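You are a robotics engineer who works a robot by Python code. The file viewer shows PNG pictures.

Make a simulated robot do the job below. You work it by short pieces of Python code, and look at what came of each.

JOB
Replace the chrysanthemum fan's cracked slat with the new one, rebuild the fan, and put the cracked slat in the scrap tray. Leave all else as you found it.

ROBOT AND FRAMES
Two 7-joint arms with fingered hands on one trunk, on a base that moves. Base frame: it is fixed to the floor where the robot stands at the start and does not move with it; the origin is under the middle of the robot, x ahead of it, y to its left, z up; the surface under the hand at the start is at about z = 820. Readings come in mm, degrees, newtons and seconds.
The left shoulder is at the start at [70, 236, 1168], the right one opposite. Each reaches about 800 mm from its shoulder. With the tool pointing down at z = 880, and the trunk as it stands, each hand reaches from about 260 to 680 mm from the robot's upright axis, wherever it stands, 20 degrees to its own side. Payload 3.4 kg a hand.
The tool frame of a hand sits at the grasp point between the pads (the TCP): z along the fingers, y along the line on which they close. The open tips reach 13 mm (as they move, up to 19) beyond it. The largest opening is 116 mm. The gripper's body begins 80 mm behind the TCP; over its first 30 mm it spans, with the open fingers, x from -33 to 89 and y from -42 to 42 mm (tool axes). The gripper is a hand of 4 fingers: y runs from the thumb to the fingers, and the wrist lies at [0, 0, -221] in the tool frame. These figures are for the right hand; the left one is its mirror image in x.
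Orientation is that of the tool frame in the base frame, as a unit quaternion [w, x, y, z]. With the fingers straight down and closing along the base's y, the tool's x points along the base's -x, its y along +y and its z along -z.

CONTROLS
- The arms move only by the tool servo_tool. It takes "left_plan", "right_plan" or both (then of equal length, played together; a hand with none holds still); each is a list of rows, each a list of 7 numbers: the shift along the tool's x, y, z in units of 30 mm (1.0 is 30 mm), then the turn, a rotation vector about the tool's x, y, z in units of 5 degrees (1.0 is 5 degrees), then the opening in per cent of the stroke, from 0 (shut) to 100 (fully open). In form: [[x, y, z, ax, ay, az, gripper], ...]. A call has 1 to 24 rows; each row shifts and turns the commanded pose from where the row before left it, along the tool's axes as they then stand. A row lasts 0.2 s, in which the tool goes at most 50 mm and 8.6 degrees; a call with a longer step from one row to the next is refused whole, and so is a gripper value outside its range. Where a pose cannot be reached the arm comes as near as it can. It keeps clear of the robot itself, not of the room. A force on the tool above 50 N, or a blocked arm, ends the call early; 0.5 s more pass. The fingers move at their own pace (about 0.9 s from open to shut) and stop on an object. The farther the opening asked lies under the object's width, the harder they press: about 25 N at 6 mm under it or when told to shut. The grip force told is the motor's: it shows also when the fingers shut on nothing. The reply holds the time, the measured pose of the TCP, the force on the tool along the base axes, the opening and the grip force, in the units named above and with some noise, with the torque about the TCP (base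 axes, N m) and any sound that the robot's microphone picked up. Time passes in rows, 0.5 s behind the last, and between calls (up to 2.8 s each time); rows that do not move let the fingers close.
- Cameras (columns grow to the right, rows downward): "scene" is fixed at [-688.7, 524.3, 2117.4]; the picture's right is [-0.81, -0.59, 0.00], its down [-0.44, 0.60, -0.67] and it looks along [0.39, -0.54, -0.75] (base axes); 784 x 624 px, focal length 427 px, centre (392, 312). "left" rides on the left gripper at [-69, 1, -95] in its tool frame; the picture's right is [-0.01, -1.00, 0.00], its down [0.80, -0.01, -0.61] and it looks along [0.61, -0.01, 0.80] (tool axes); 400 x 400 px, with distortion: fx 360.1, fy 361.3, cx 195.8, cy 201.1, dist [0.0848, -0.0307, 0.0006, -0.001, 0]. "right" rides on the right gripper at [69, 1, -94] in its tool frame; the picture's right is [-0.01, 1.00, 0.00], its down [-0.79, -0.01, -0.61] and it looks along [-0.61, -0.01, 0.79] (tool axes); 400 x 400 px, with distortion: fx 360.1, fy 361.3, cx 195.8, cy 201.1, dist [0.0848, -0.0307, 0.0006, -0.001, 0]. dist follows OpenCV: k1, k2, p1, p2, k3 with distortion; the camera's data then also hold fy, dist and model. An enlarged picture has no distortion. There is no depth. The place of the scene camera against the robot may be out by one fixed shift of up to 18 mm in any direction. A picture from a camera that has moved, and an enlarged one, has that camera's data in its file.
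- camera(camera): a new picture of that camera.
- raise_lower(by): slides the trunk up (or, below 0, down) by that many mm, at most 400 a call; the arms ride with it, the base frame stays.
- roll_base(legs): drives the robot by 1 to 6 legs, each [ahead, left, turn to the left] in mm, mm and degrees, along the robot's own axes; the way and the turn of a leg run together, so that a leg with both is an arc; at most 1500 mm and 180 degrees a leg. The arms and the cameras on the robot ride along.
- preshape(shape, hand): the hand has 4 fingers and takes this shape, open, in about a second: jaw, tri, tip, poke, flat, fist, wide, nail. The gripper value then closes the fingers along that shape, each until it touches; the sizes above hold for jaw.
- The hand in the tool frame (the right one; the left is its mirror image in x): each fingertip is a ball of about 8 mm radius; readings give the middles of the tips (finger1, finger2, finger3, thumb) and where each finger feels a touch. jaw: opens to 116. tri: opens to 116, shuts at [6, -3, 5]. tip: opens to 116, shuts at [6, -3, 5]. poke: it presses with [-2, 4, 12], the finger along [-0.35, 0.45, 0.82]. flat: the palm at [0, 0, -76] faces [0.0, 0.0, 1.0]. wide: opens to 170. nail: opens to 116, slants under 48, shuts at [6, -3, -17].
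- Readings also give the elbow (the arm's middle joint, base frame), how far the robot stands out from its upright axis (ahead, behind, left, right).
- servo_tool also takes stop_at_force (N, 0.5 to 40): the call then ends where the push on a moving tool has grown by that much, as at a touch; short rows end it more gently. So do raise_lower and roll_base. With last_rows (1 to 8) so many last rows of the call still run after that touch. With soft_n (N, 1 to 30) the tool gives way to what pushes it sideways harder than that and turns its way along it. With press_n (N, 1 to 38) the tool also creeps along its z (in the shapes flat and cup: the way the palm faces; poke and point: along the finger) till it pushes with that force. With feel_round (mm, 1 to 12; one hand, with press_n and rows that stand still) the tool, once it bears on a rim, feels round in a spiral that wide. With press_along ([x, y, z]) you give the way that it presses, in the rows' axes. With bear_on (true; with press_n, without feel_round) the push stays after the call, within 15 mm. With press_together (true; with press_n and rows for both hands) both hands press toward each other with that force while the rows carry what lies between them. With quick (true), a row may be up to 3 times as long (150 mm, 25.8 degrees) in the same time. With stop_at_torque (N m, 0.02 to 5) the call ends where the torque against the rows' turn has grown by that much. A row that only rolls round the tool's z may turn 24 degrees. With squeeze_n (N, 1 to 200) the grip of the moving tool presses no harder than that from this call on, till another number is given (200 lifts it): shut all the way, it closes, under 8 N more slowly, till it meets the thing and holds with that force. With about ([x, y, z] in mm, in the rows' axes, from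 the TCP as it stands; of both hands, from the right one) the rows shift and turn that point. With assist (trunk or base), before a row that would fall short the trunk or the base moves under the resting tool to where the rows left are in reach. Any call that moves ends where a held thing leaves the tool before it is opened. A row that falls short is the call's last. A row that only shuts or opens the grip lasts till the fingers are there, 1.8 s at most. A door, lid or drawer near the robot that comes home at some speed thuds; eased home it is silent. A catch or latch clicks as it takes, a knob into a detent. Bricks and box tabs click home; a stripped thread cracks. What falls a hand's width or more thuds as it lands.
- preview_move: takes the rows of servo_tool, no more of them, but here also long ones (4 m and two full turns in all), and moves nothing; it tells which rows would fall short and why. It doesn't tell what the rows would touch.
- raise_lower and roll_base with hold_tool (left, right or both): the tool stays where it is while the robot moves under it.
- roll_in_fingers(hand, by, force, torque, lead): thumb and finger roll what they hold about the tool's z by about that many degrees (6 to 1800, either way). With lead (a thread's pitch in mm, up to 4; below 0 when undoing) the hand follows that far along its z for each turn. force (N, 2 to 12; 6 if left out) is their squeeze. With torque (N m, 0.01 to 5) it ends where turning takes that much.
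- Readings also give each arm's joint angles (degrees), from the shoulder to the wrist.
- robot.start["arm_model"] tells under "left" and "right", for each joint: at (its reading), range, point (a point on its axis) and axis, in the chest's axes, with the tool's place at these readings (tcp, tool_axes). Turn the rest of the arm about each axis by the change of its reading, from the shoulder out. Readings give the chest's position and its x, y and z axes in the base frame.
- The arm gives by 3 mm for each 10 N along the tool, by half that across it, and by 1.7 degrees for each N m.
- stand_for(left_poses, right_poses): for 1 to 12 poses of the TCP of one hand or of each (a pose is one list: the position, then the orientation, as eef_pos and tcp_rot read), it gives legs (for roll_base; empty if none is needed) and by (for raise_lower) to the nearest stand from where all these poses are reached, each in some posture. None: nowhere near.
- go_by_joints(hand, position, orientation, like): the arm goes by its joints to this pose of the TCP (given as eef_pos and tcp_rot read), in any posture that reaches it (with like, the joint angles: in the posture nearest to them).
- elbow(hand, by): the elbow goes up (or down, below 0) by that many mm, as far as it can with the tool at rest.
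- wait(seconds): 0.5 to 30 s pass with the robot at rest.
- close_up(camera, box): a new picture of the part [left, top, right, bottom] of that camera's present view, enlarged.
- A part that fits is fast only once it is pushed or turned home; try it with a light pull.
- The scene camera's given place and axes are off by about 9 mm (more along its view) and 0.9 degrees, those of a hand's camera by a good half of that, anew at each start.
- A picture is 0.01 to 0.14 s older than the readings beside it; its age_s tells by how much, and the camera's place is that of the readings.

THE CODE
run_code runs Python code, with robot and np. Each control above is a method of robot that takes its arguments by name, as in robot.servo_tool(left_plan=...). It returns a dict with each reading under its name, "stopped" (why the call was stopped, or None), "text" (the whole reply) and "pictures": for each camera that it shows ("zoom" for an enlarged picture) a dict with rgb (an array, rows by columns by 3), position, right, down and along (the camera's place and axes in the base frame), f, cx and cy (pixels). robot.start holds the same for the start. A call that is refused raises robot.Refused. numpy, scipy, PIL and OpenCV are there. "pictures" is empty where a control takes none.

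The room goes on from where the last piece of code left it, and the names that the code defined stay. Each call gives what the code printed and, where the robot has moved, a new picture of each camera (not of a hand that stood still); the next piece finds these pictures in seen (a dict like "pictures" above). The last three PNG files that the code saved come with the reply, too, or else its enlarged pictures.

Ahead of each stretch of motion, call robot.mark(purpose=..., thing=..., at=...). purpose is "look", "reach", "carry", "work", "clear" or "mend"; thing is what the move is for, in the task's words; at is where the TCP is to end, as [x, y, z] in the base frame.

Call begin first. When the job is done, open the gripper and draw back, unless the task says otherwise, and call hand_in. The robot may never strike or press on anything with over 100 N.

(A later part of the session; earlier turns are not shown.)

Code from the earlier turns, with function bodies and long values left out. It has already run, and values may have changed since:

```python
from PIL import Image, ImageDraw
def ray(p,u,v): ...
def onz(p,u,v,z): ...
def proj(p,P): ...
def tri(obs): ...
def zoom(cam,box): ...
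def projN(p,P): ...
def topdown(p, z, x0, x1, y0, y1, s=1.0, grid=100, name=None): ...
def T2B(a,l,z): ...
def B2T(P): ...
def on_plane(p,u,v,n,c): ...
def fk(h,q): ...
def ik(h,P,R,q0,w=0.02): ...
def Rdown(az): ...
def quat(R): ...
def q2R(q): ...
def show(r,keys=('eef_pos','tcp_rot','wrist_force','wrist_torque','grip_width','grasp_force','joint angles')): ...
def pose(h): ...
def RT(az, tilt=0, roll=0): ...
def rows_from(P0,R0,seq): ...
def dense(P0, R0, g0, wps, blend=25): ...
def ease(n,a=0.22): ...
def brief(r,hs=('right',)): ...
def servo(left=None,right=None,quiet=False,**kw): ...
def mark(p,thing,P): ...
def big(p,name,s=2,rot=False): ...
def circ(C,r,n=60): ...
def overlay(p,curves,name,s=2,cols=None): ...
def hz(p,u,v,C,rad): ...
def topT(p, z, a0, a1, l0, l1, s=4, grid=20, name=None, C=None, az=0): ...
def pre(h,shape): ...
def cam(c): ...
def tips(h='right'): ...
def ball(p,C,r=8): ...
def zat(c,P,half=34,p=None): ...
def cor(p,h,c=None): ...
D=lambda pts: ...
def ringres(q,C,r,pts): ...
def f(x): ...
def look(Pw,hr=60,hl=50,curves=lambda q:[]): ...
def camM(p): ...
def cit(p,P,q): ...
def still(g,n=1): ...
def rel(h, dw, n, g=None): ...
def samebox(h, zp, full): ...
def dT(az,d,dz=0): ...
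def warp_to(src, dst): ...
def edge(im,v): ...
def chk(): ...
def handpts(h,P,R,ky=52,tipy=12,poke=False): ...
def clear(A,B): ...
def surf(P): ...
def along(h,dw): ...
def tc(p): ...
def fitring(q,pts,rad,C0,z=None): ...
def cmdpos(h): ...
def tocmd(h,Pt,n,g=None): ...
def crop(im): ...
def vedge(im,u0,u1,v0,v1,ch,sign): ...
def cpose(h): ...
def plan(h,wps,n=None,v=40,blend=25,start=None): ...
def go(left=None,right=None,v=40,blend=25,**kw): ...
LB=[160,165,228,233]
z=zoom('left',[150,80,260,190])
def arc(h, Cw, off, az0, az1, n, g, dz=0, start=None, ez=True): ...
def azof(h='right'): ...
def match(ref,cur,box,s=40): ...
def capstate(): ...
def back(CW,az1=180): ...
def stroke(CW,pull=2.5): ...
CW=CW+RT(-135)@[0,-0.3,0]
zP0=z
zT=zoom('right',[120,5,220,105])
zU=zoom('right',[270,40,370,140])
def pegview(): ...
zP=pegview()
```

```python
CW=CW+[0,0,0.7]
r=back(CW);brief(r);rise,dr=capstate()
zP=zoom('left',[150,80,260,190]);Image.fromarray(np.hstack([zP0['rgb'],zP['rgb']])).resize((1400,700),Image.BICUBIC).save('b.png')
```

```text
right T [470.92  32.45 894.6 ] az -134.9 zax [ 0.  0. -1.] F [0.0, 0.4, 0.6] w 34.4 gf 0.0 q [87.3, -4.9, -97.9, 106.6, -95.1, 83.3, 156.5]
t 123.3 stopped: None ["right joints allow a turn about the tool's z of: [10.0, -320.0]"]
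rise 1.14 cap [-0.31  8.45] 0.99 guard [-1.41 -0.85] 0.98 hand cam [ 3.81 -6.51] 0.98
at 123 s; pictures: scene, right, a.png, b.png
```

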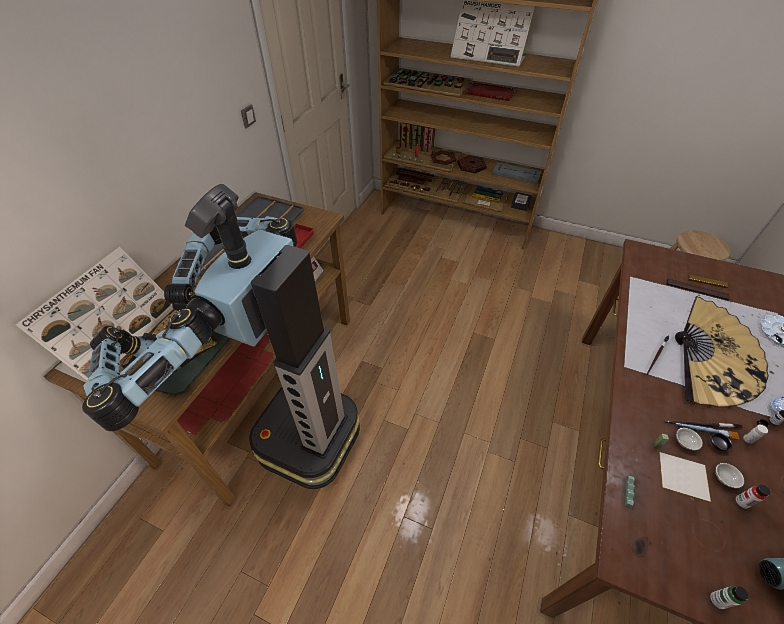

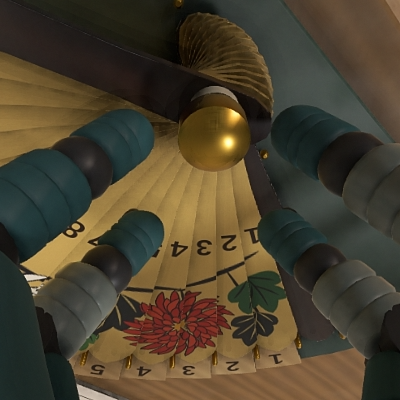

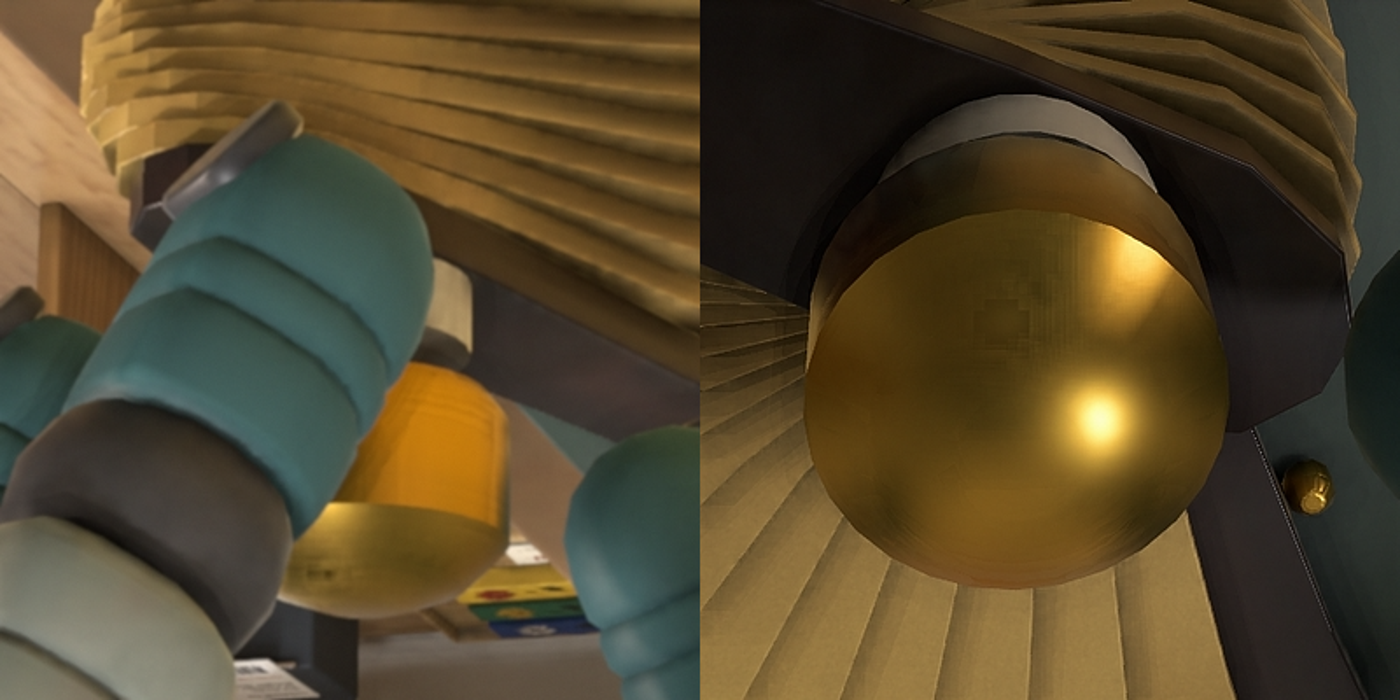

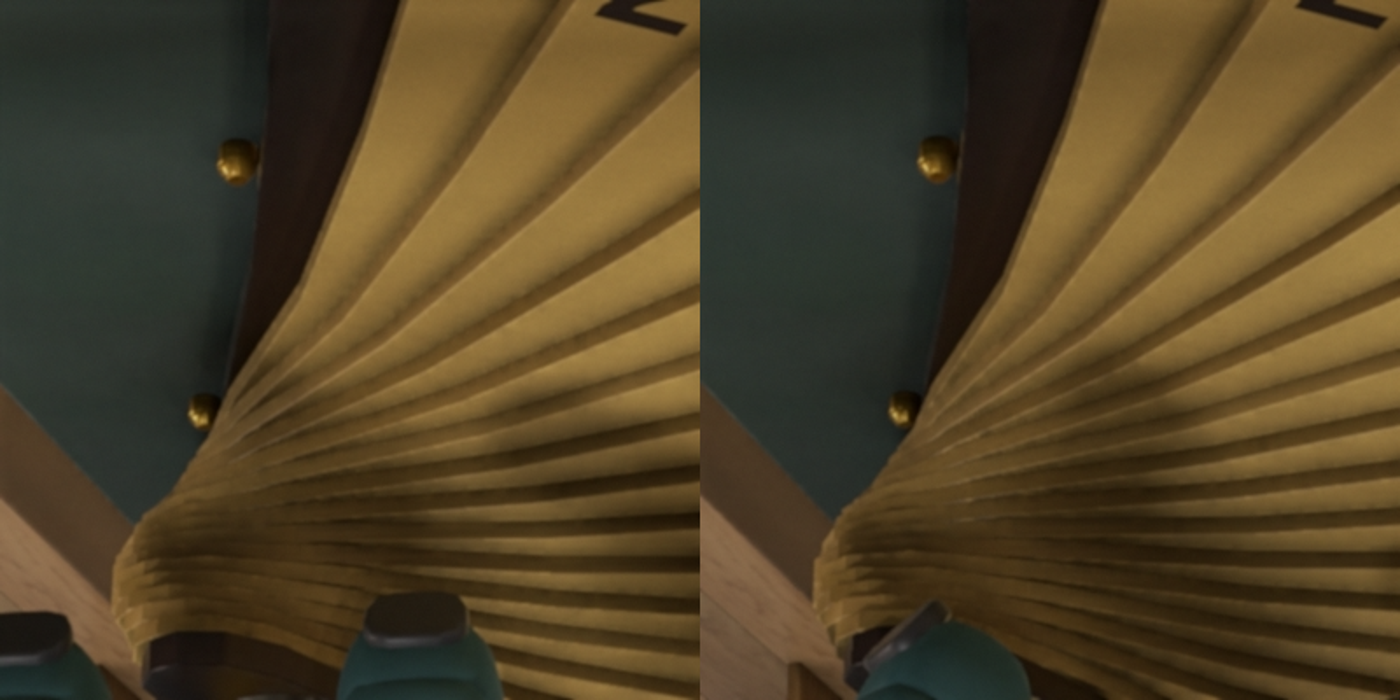

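```python
RISE=[0,0.65,rise]
def cycle():
    global CW,dr
    if np.abs(dr).max()>8: CW=CW+0.5*RT(-135)@np.array([-dr[1]/11.,dr[0]/12.,0])
    dt=stroke(CW,pull=-0.5)
    if np.abs(dt).max()>9: return False
    CW=CW+[0,0,0.62]
    r=back(CW);rise,dr=capstate();RISE.append(rise)
    return RISE[-1]-RISE[-2]>0.35 and not r['stopped']
for i in range(2):
    if not cycle():break
print(RISE)
```

```text
z 895.0 F [-0.3, -0.5, -0.2] [[18.0, 9.6, 4.2], None, None, [18.9, -10.1, 3.6]] None guard [6.03 3.97] 0.97 tail [0.09 2.33] 0.99
rise 1.69 cap [-2.2  19.89] 0.98 guard [1.79 6.15] 0.98 hand cam [-15.26 -34.67] 0.96
z 896.4 F [1.1, 1.0, 1.9] [[18.7, 8.5, 4.4], None, None, [17.7, -9.6, 4.1]] None guard [-5.95  8.99] 0.97 tail [-6.44 10.82] 0.95
[0, 0.65, np.float64(1.1414159496145544), np.float64(1.6861997383700873)]
at 140 s; pictures: scene, right, a.png, b.png
```

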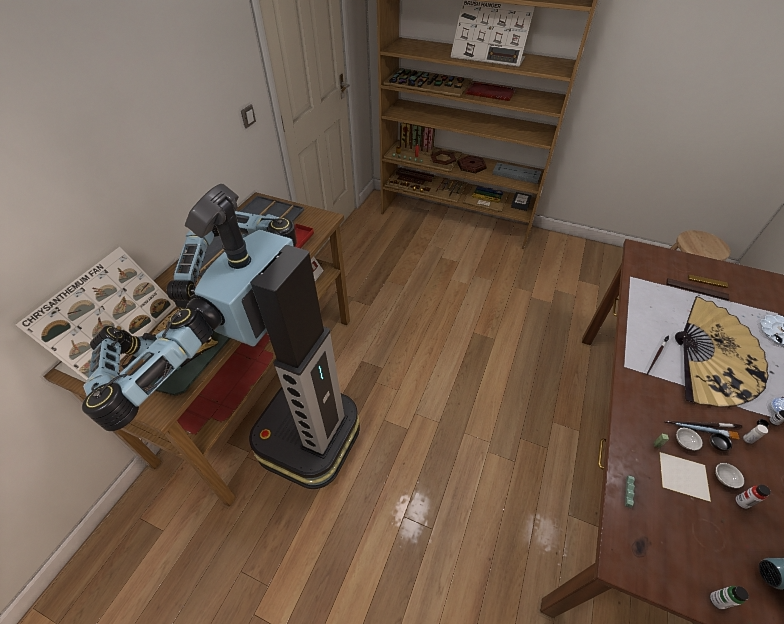

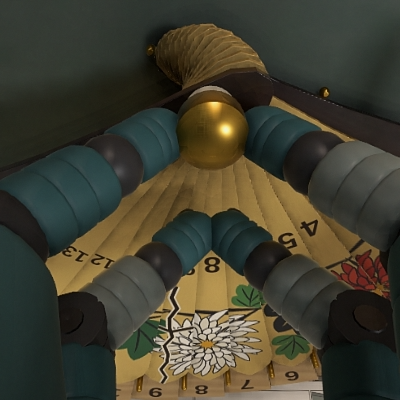

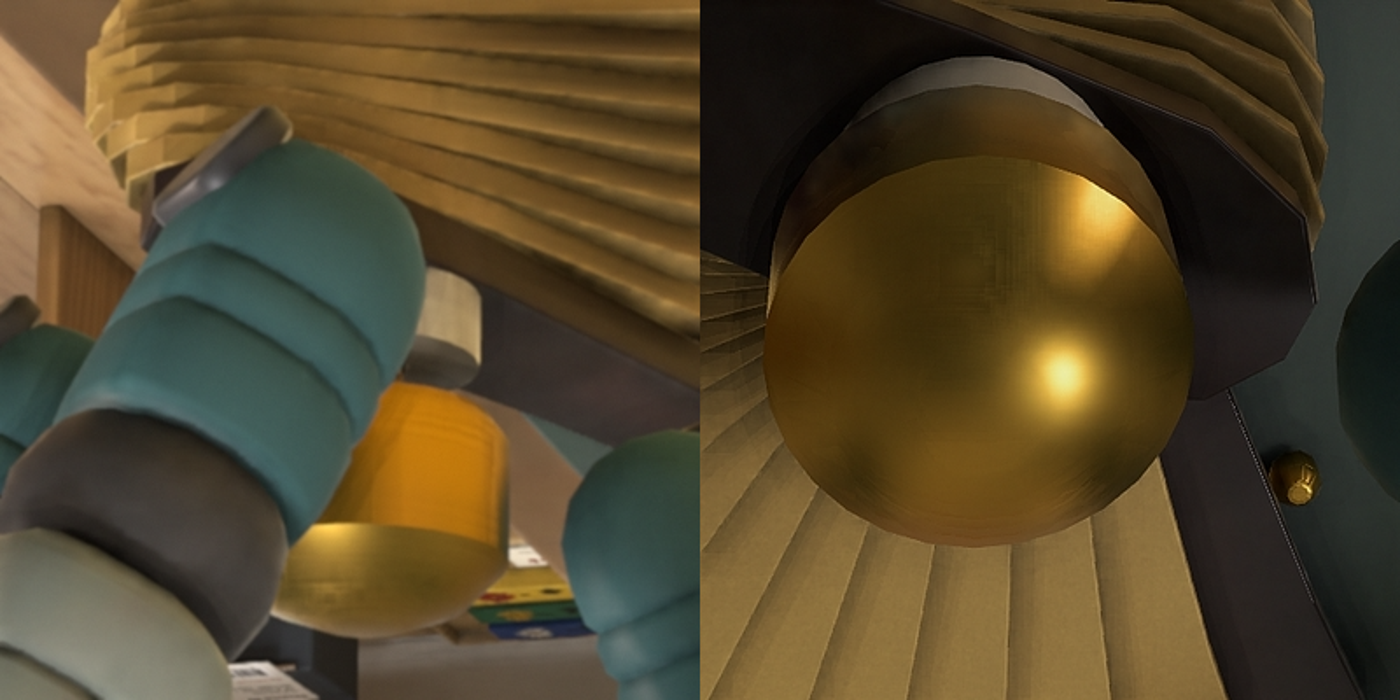

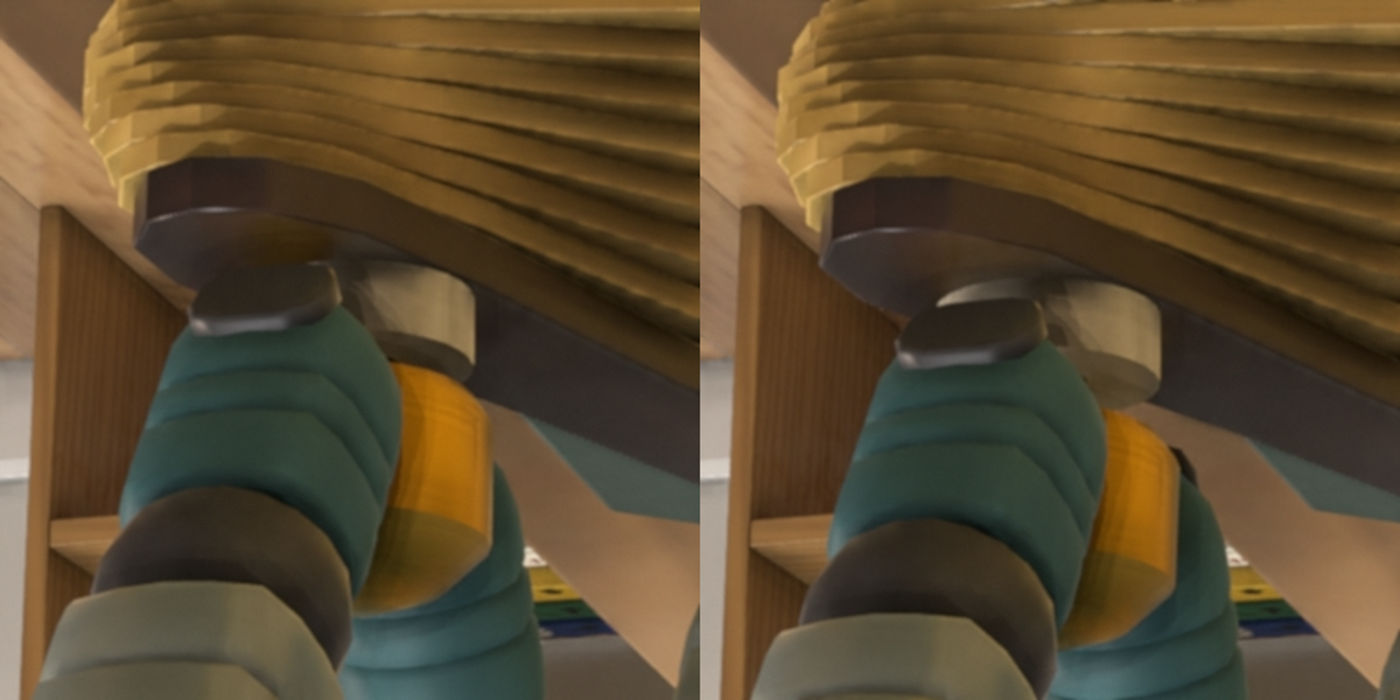

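```python
def cycle():
    global CW,dr
    if np.abs(dr).max()>8: CW=CW+0.5*RT(-135)@np.array([-dr[1]/11.,dr[0]/12.,0])
    dt=stroke(CW,pull=-0.5)
    if np.abs(dt).max()>17: return False
    return finish()
def finish():
    global CW,dr
    CW=CW+[0,0,0.55]
    r=back(CW);rise,dr=capstate();RISE.append(round(float(rise),2))
    return RISE[-1]-RISE[-2]>0.3 and not r['stopped']
if finish(): cycle()
print(RISE,B2T(CW))
```

```text
rise 2.20 cap [-5.51 26.92] 0.97 guard [-0.99  8.97] 0.97 hand cam [ -6.2  -17.76] 0.97
z 897.7 F [-0.1, 1.0, 0.2] [[19.3, 8.5, 3.5], None, None, [17.5, -8.6, 4.6]] None guard [1.61 5.11] 0.98 tail [-1.67  4.89] 0.98
rise 2.76 cap [-6.24 30.47] 0.97 guard [-4.75  7.95] 0.98 hand cam [  5.72 -14.74] 0.97
[0, 0.65, np.float64(1.1414159496145544), np.float64(1.6861997383700873), 2.2, 2.76] [455.5  18.1 899.2]
at 155 s; pictures: scene, right, b.png, a.png
```

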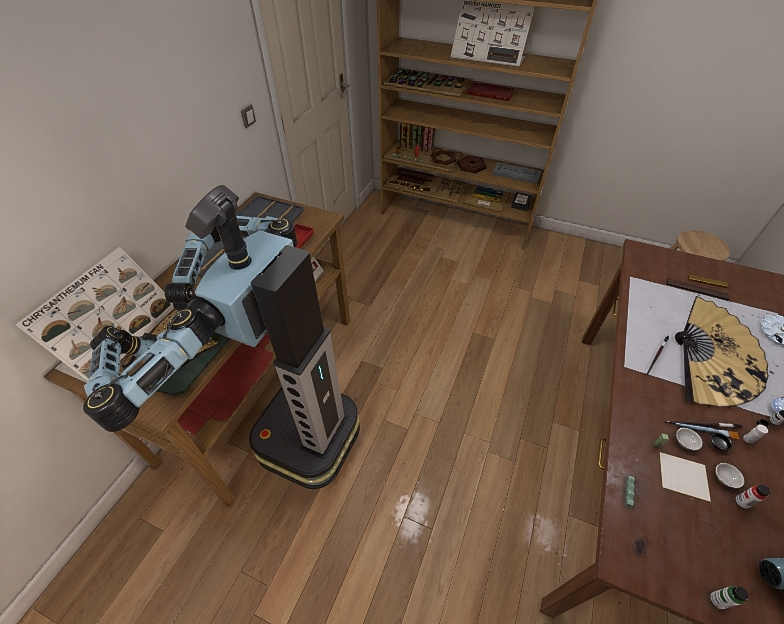

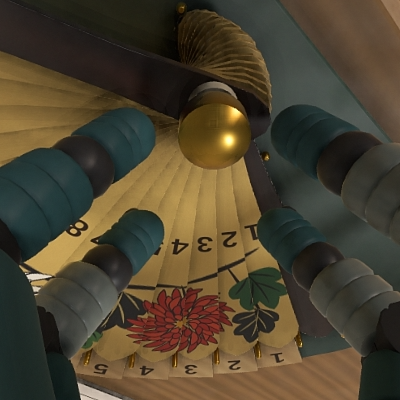

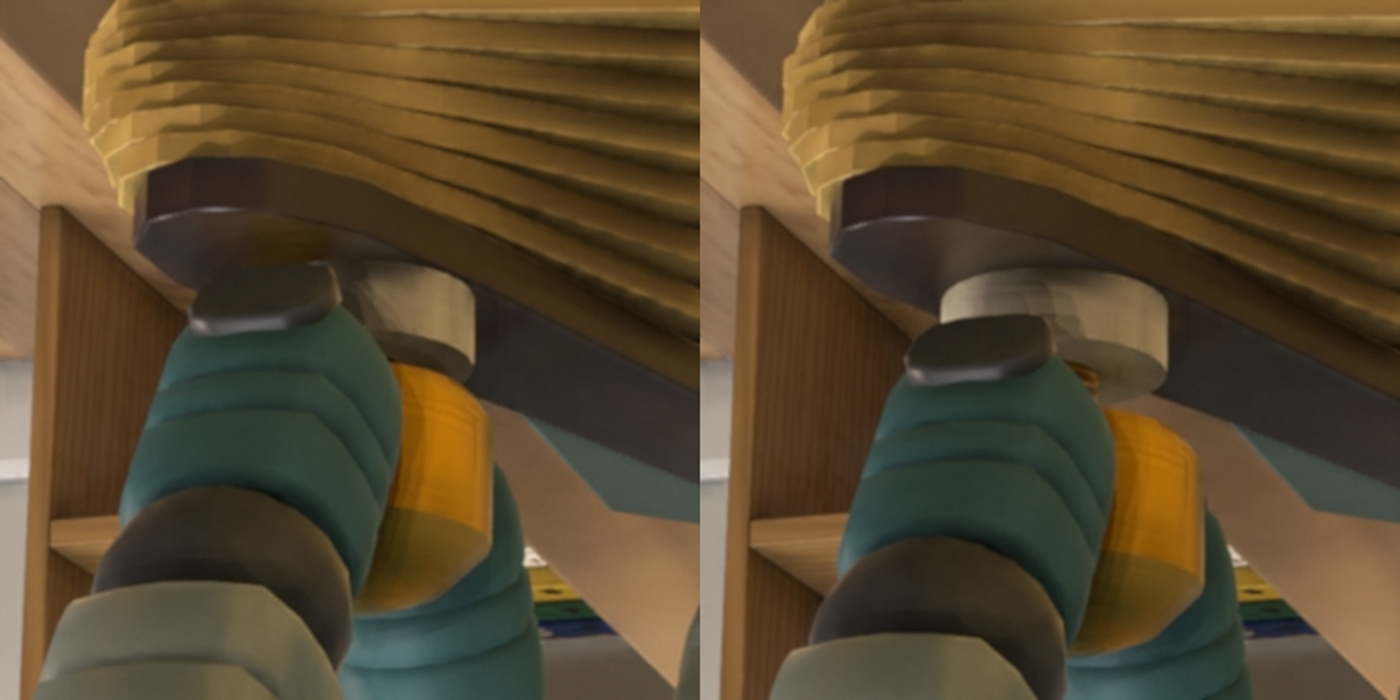

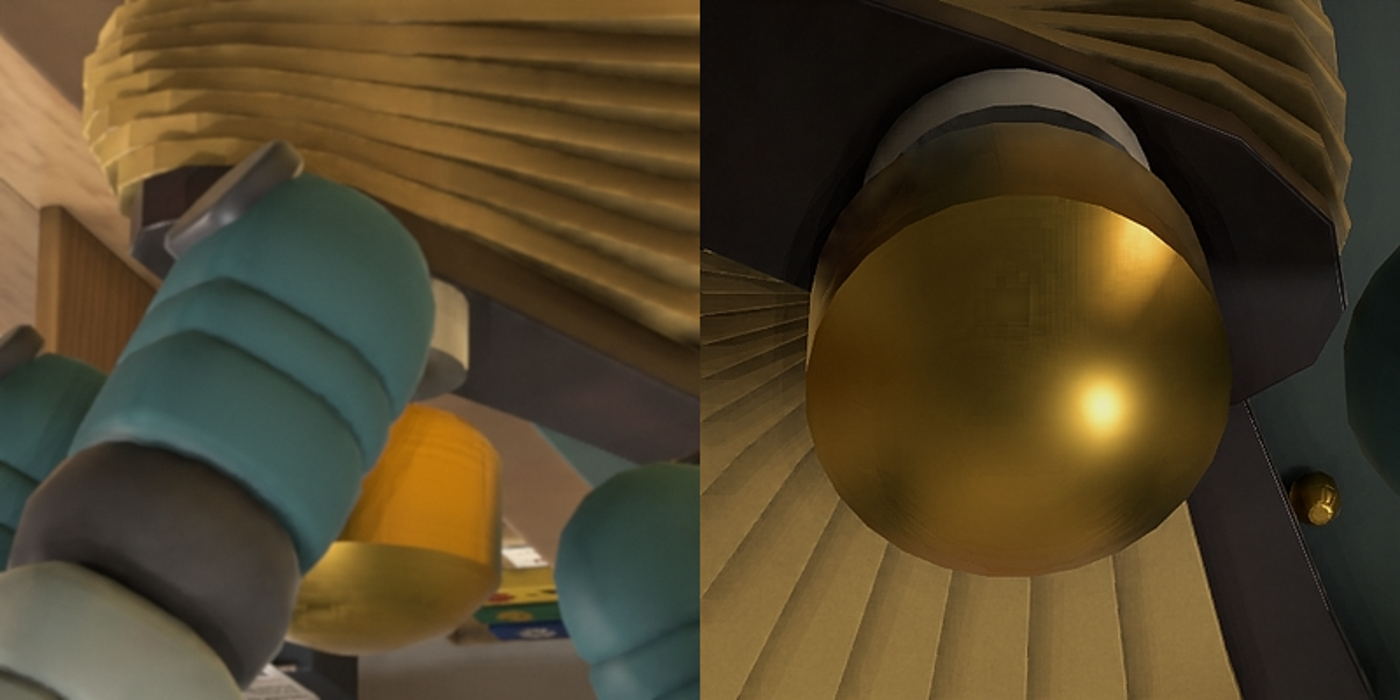

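```python
def cycle():
    global CW,dr
    e_=dr+[0,10]
    if np.abs(e_).max()>9: CW=CW+0.5*RT(-135)@np.array([-e_[1]/11.,e_[0]/12.,0])
    dt=stroke(CW,pull=-0.5)
    if np.abs(dt).max()>17: return False
    return finish()
def finish():
    global CW,dr
    CW=CW+[0,0,0.48]
    r=back(CW);rise,dr=capstate();RISE.append(round(float(rise),2))
    return 0.9>RISE[-1]-RISE[-2]>0.35 and not r['stopped']
for i in range(2):
    if not cycle():break
print(RISE,B2T(CW))
```

```text
z 897.7 F [-0.4, -0.7, 0.1] [[18.9, 10.2, 4.6], None, None, [17.7, -8.0, 3.7]] None guard [0.57 2.16] 0.97 tail [3.03 3.24] 0.98
rise 2.53 cap [-2.93 27.49] 0.97 guard [-0.63  6.9 ] 0.98 hand cam [-11.97   8.01] 0.99
[0, 0.65, np.float64(1.1414159496145544), np.float64(1.6861997383700873), 2.2, 2.76, 2.53] [455.5   18.1  899.68]
at 165 s; pictures: scene, b.png, a.png
```

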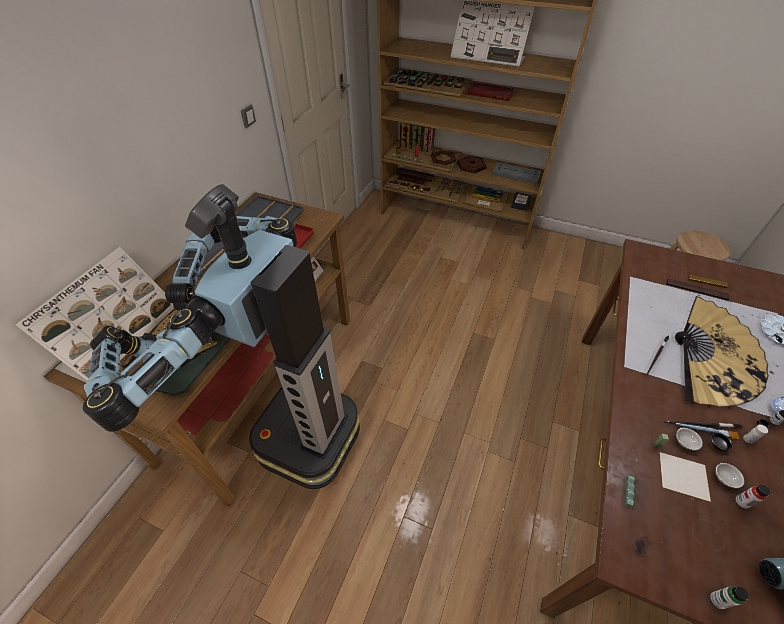

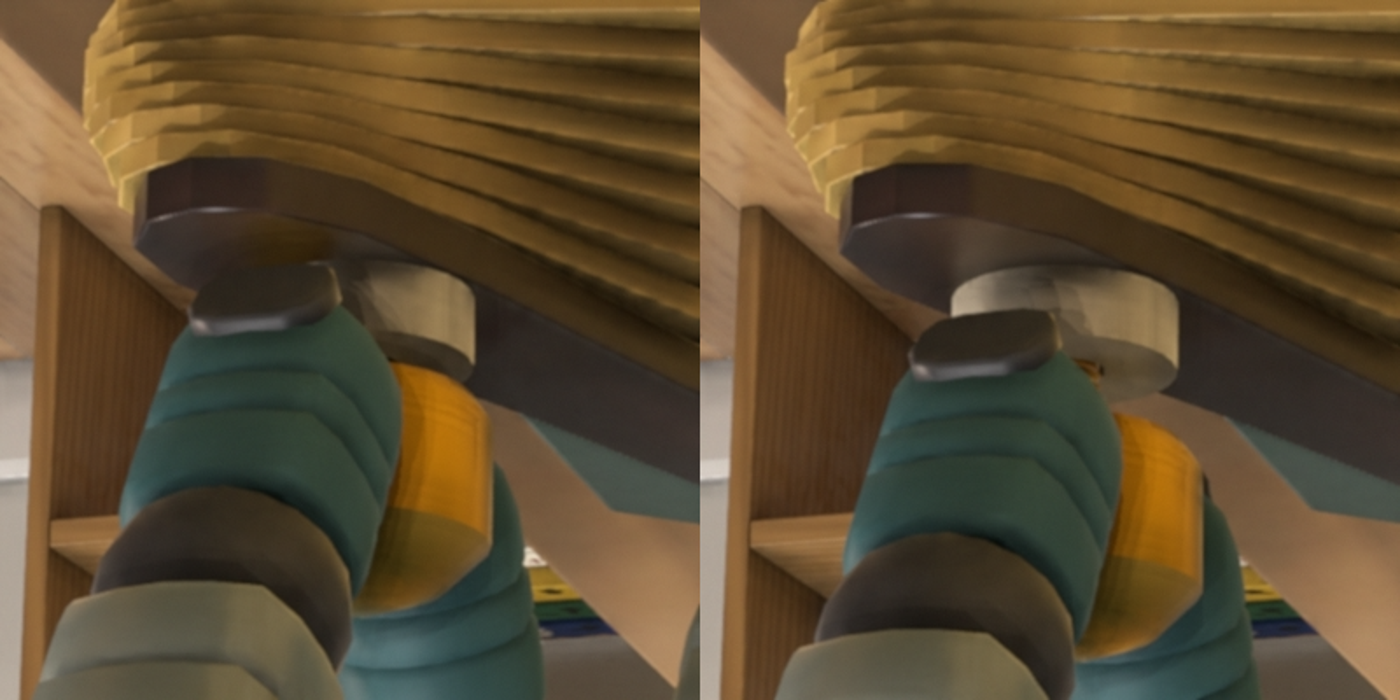

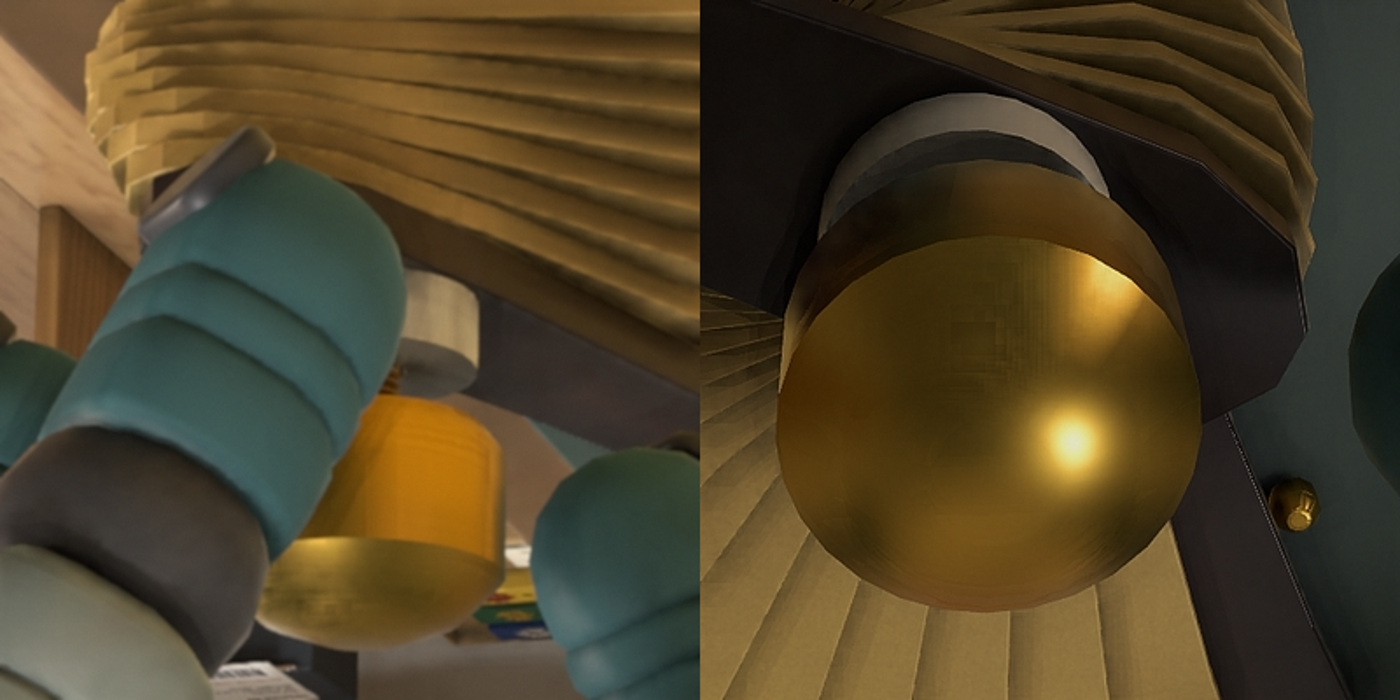

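```python
mark('carry','cap on the fan pin',pose('right')[0]+[0,0,20])
r=servo(right=[[0,-0.7/30,-2.2/30,0,0,0,28]]+still(0,2),squeeze_n=7,quiet=True);print(r.get('right_touch'),r['right_wrist_force'])
La=zoom('left',LB)
r=servo(right=rel('right',[0,0,3],2))
Lb=zoom('left',LB)
print(match(La['rgb'],Lb['rgb'],(290,60,370,200),28))
Image.fromarray(np.hstack([La['rgb'],Lb['rgb']])).resize((1400,700),Image.BICUBIC).save('a.png')
```

```text
[[18.7, 9.1, 3.1], None, None, [18.5, -10.1, 3.6]] [1.6, -0.5, 1.3]
right T [469.27  31.49 902.2 ] az -134.9 zax [ 0.    0.01 -1.  ] F [0.2, -0.3, -0.8] w 11.1 gf 7.4 q [89.6, -4.6, -97.6, 107.6, -93.2, 82.5, 156.9]
t 168.2 stopped: None ['right_touch: [[19.2, 9.3, 3.6], -, -, [18.5, -9.5, 3.1]]', "right joints allow a turn about the tool's z of: [10.0, -320.0]"]
(array([ 0.37, -0.17]), 0.7264941930770874)
at 168 s; pictures: scene, right, a.png
```

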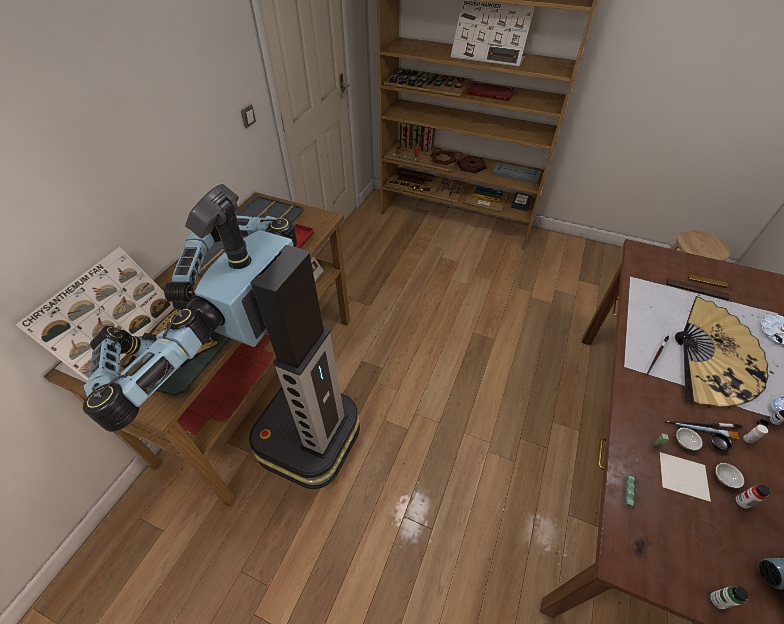

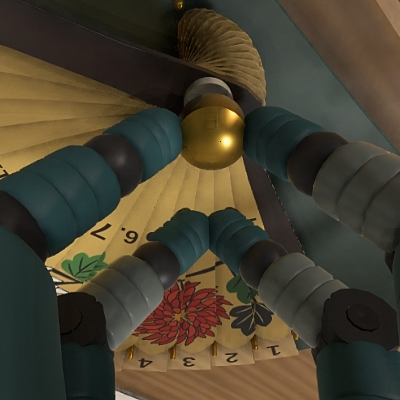

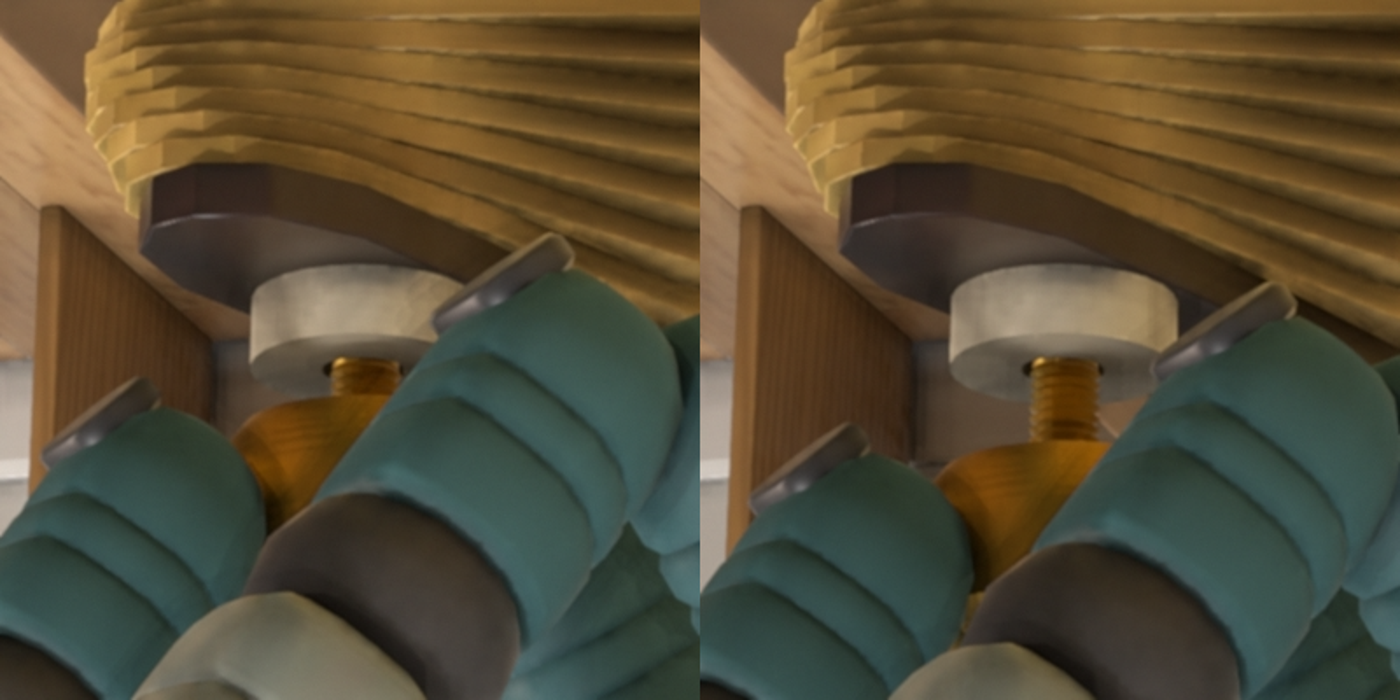

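```python
P,R=cpose('right');R2=RT(-90);CAPSPOT=T2B(480,-300,0);P2=CAPSPOT+[0,0,850]-R2@[19,0,0]
mark('carry','cap',P2+[0,0,-14])
r=go(right=[(P+[0,0,32],R,0),(P+dT(-90,60,45),RT(-128),0),(P2+[0,0,55],R2,0),(P2,R2,0)],v=36,blend=18)
Lb=zoom('left',LB);big(Lb,'a.png')
```

```text
right T [ 477.65 -181.77  922.5 ] az -104.9 zax [-0.01 -0.01 -1.  ] F [0.1, 0.0, -0.5] w 11.1 gf 7.0 q [92.1, 44.8, -98.2, 143.9, -94.2, 85.0, 113.5]
t 170.6 stopped: None ['right_touch: [[18.8, 9.1, 3.1], -, -, [17.4, -9.8, 2.9]]', 'right hand out of reach, approached as far as the arm can: row 9 (row 9: joint 4 at its end (1 is at the shoulder); short by 24.0 mm and 3.0 degrees)', "right joints allow a turn about the tool's z of: [60.0, -280.0]"]
at 171 s; pictures: scene, right, a.png
```

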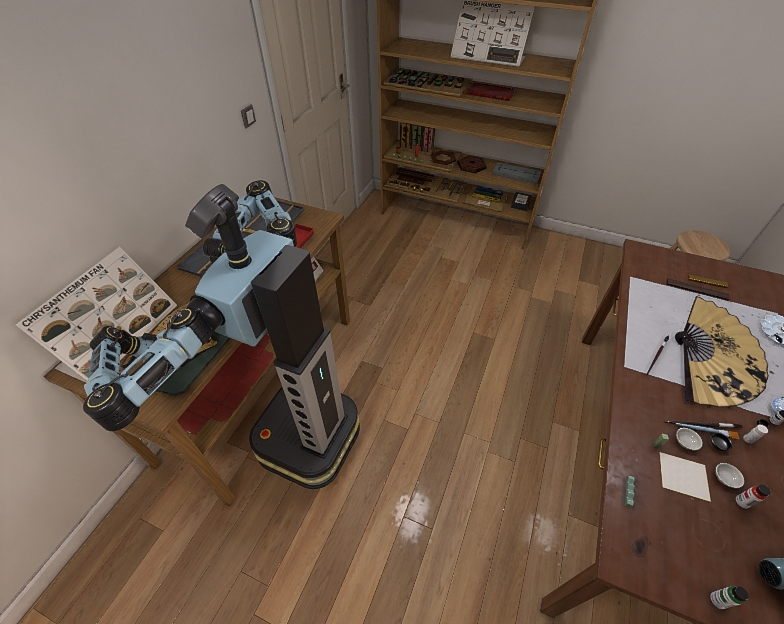

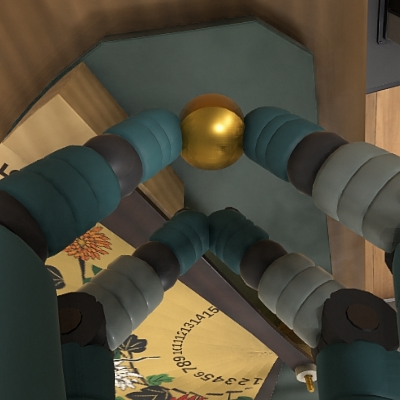

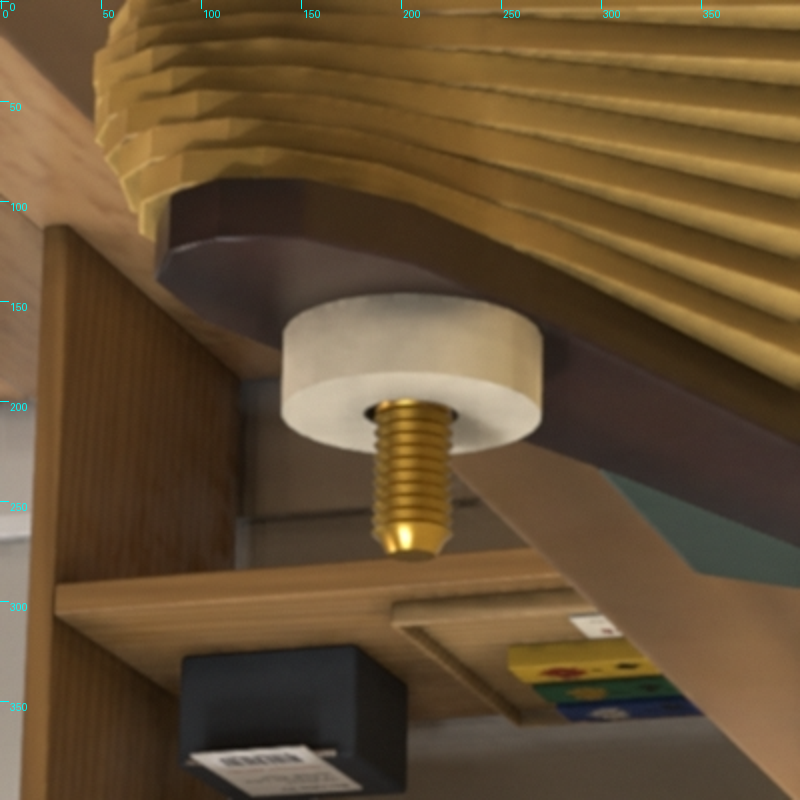

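```python
def okpv(h,rows):
    if len(rows)>24: rows=rows[:24]
    t=robot.preview_move(**{h+'_plan':rows})['text']
    if 'short' in t: print(t);return False
    return True
def gop(wps,h='right',v=40,blend=25,**kw):
    rows=plan(h,wps,v=v,blend=blend)
    if not okpv(h,rows): raise RuntimeError('short')
    return servo(**{h:rows},**kw)
print(B2T(cmdpos('right')))
CAPSPOT=T2B(540,-310,0);P2=CAPSPOT+[0,0,850]-R2@[19,0,0]
mark('carry','cap',P2+[0,0,-14])
r=gop([(P2+dT(90,25,50),R2,0),(P2,R2,0)],v=30,blend=15)
r=servo(right=rel('right',[0,0,-24],8),stop_at_force=2.5)
print(r['right_fingertips']);z=zoom('right',[150,60,290,200])
```

```text
[ 479.22 -180.93  921.65]
right T [ 540.58 -290.83  848.5 ] az -89.9 zax [ 0.   -0.01 -1.  ] F [-0.1, -0.5, -0.1] w 11.0 gf 6.4 q [86.8, 67.8, -108.0, 135.3, -106.4, 76.5, 69.1]
t 173.1 stopped: None ['right_touch: [[19.2, 9.4, 2.8], -, -, [18.4, -9.9, 3.0]]', "right joints allow a turn about the tool's z of: [100.0, -240.0]"]
right T [ 538.   -289.53  833.1 ] az -89.9 zax [ 0. -0. -1.] F [0.3, 0.4, 0.6] w 11.1 gf 7.3 q [85.6, 66.9, -110.4, 133.9, -108.9, 74.0, 69.5]
t 175.1 stopped: stopped in row 8 (right hand): the force on the tool changed by as much as was asked; the commanded pose now lies on the row's line, as far along as the tool got ['right_touch: [[18.9, 9.9, 2.5], -, -, [18.8, -9.5, 3.4]]', "right joints allow a turn about the tool's z of: [100.0, -240.0]", "stopped in row 8 (right hand): the force on the tool changed by as much as was asked; the commanded pose now lies on the row's line, as far along as the tool got"]
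[[18.9, 15.4, 4.1], [-19.4, 4.8, 4.9], [-18.8, -7.3, 3.5], [19.0, -14.4, 4.1]]
at 175 s; pictures: scene, right, 288_zoom.png
```

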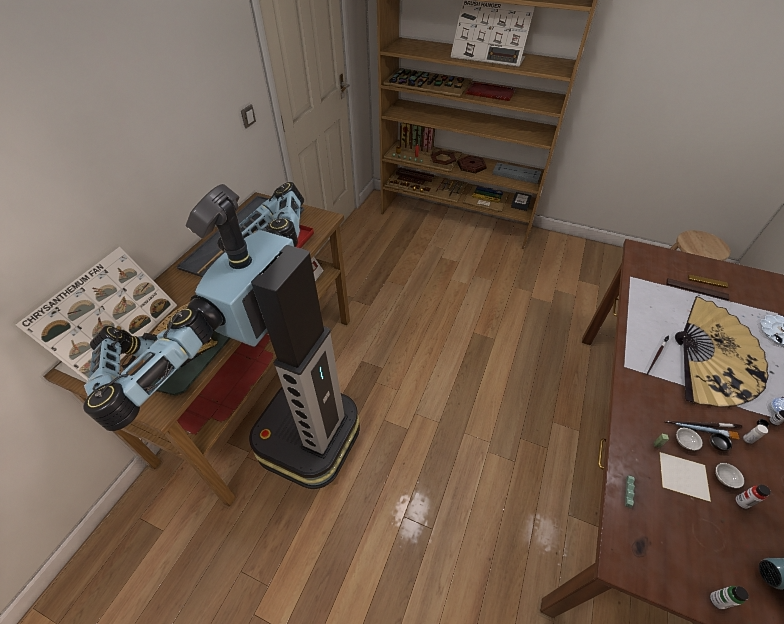

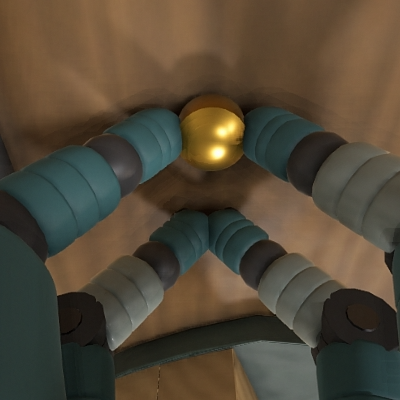

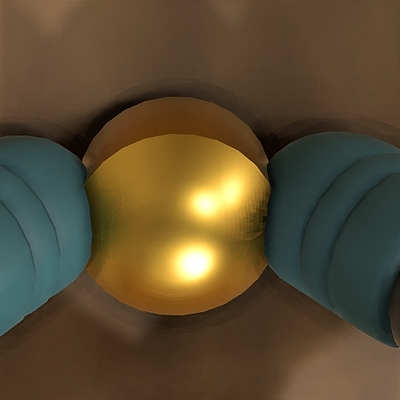

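```python
CAPREST=pose('right')[0]+pose('right')[1]@[19,0,0];CAPZ=833.1
mark('clear','cap',pose('right')[0]+[0,0,60])
r=servo(right=still(28,1),quiet=True);capPic=zoom('right',[150,60,290,200])
P,R=cpose('right')
PINW=CW*[1,1,0]
RW=RT(-72);PW=PINW+[0,0,915]-RW@[19,0,0]
mark('reach','washer',PW)
r=gop([(P+[0,0,45],R,40),(T2B(545,-200,925),RT(-82),100)],v=38,blend=25)
r=pre('right','nail')
r=gop([(PW,RW,23)],v=38);print(r['right_fingertips'])
z=zoom('left',[120,150,280,310]);big(z,'a.png')
```

```text
right T [ 544.62 -198.48  925.1 ] az -82.1 zax [-0.    0.01 -1.  ] F [1.1, 0.3, 0.3] w 115.9 gf 0.0 q [94.5, 48.7, -99.0, 133.0, -91.6, 83.5, 75.8]
t 179.1 stopped: None ["right joints allow a turn about the tool's z of: [90.0, -240.0]"]
nail 115.9 [[19.0, 65.5, 5.8], [-19.1, 65.9, 4.7], [-19.2, -65.9, 5.5], [18.1, -65.8, 5.2]]
right T [449.29  36.06 915.1 ] az -72.3 zax [ 0. -0. -1.] F [0.1, 0.2, 0.0] w 28.1 gf 0.1 q [90.1, -6.9, -96.3, 109.0, -92.3, 84.1, 97.8]
t 182.1 stopped: None ["right joints allow a turn about the tool's z of: [70.0, -270.0]"]
[[19.1, 21.3, -17.1], [-19.5, 23.2, -16.8], [-19.1, -22.4, -17.3], [19.3, -21.9, -17.4]]
at 182 s; pictures: scene, right, a.png
```

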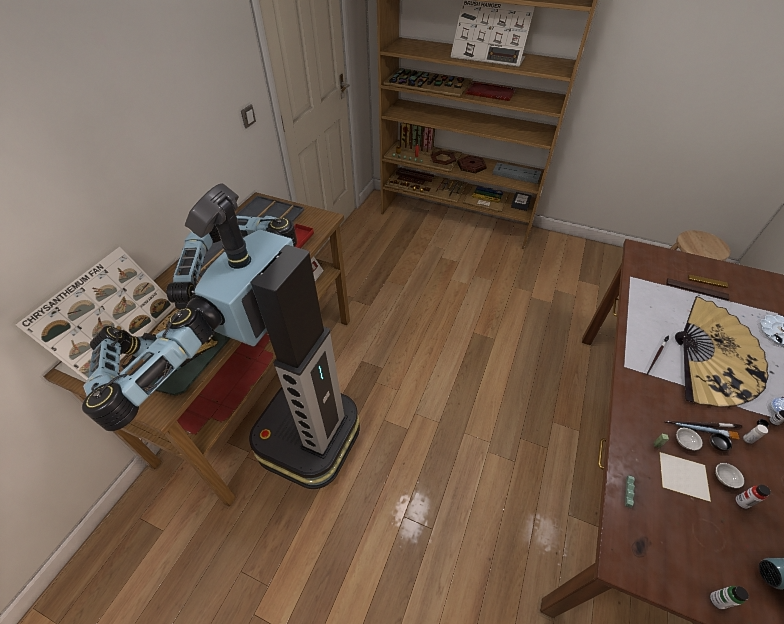

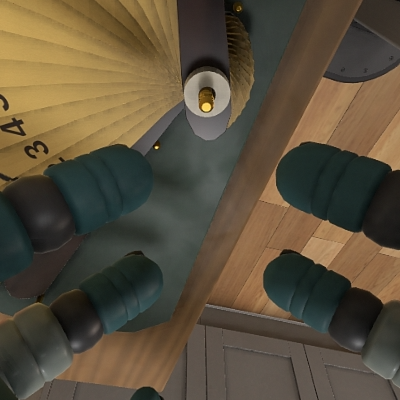

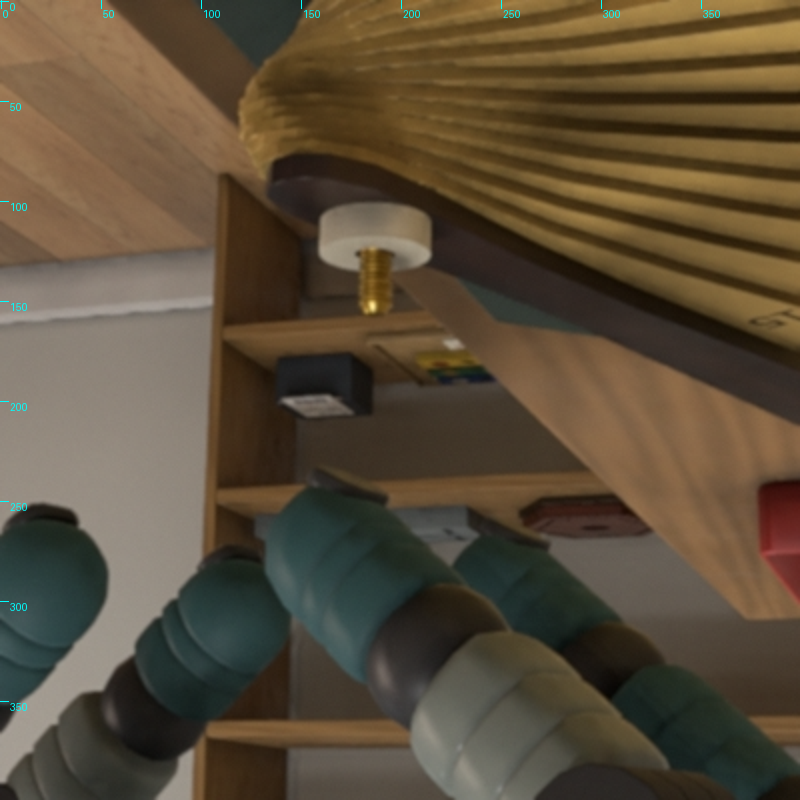

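```python
zn1=zoom('left',[165,235,245,315]);zn2=zoom('left',[100,235,180,315])
Image.fromarray(np.hstack([zn2['rgb'],zn1['rgb']])).resize((1600,800),Image.BICUBIC).save('a.png')
zw=zoom('right',[172,62,240,130]);big(zw,'b.png')
zn3=zoom('right',[90,130,340,380]);overlay(tc(zn3),[ball(tc(zn3),np.array(t,float),7.6) for t in r['right_fingertips']],'c.png')
```

```text
at 182 s; pictures: a.png, b.png, c.png
```

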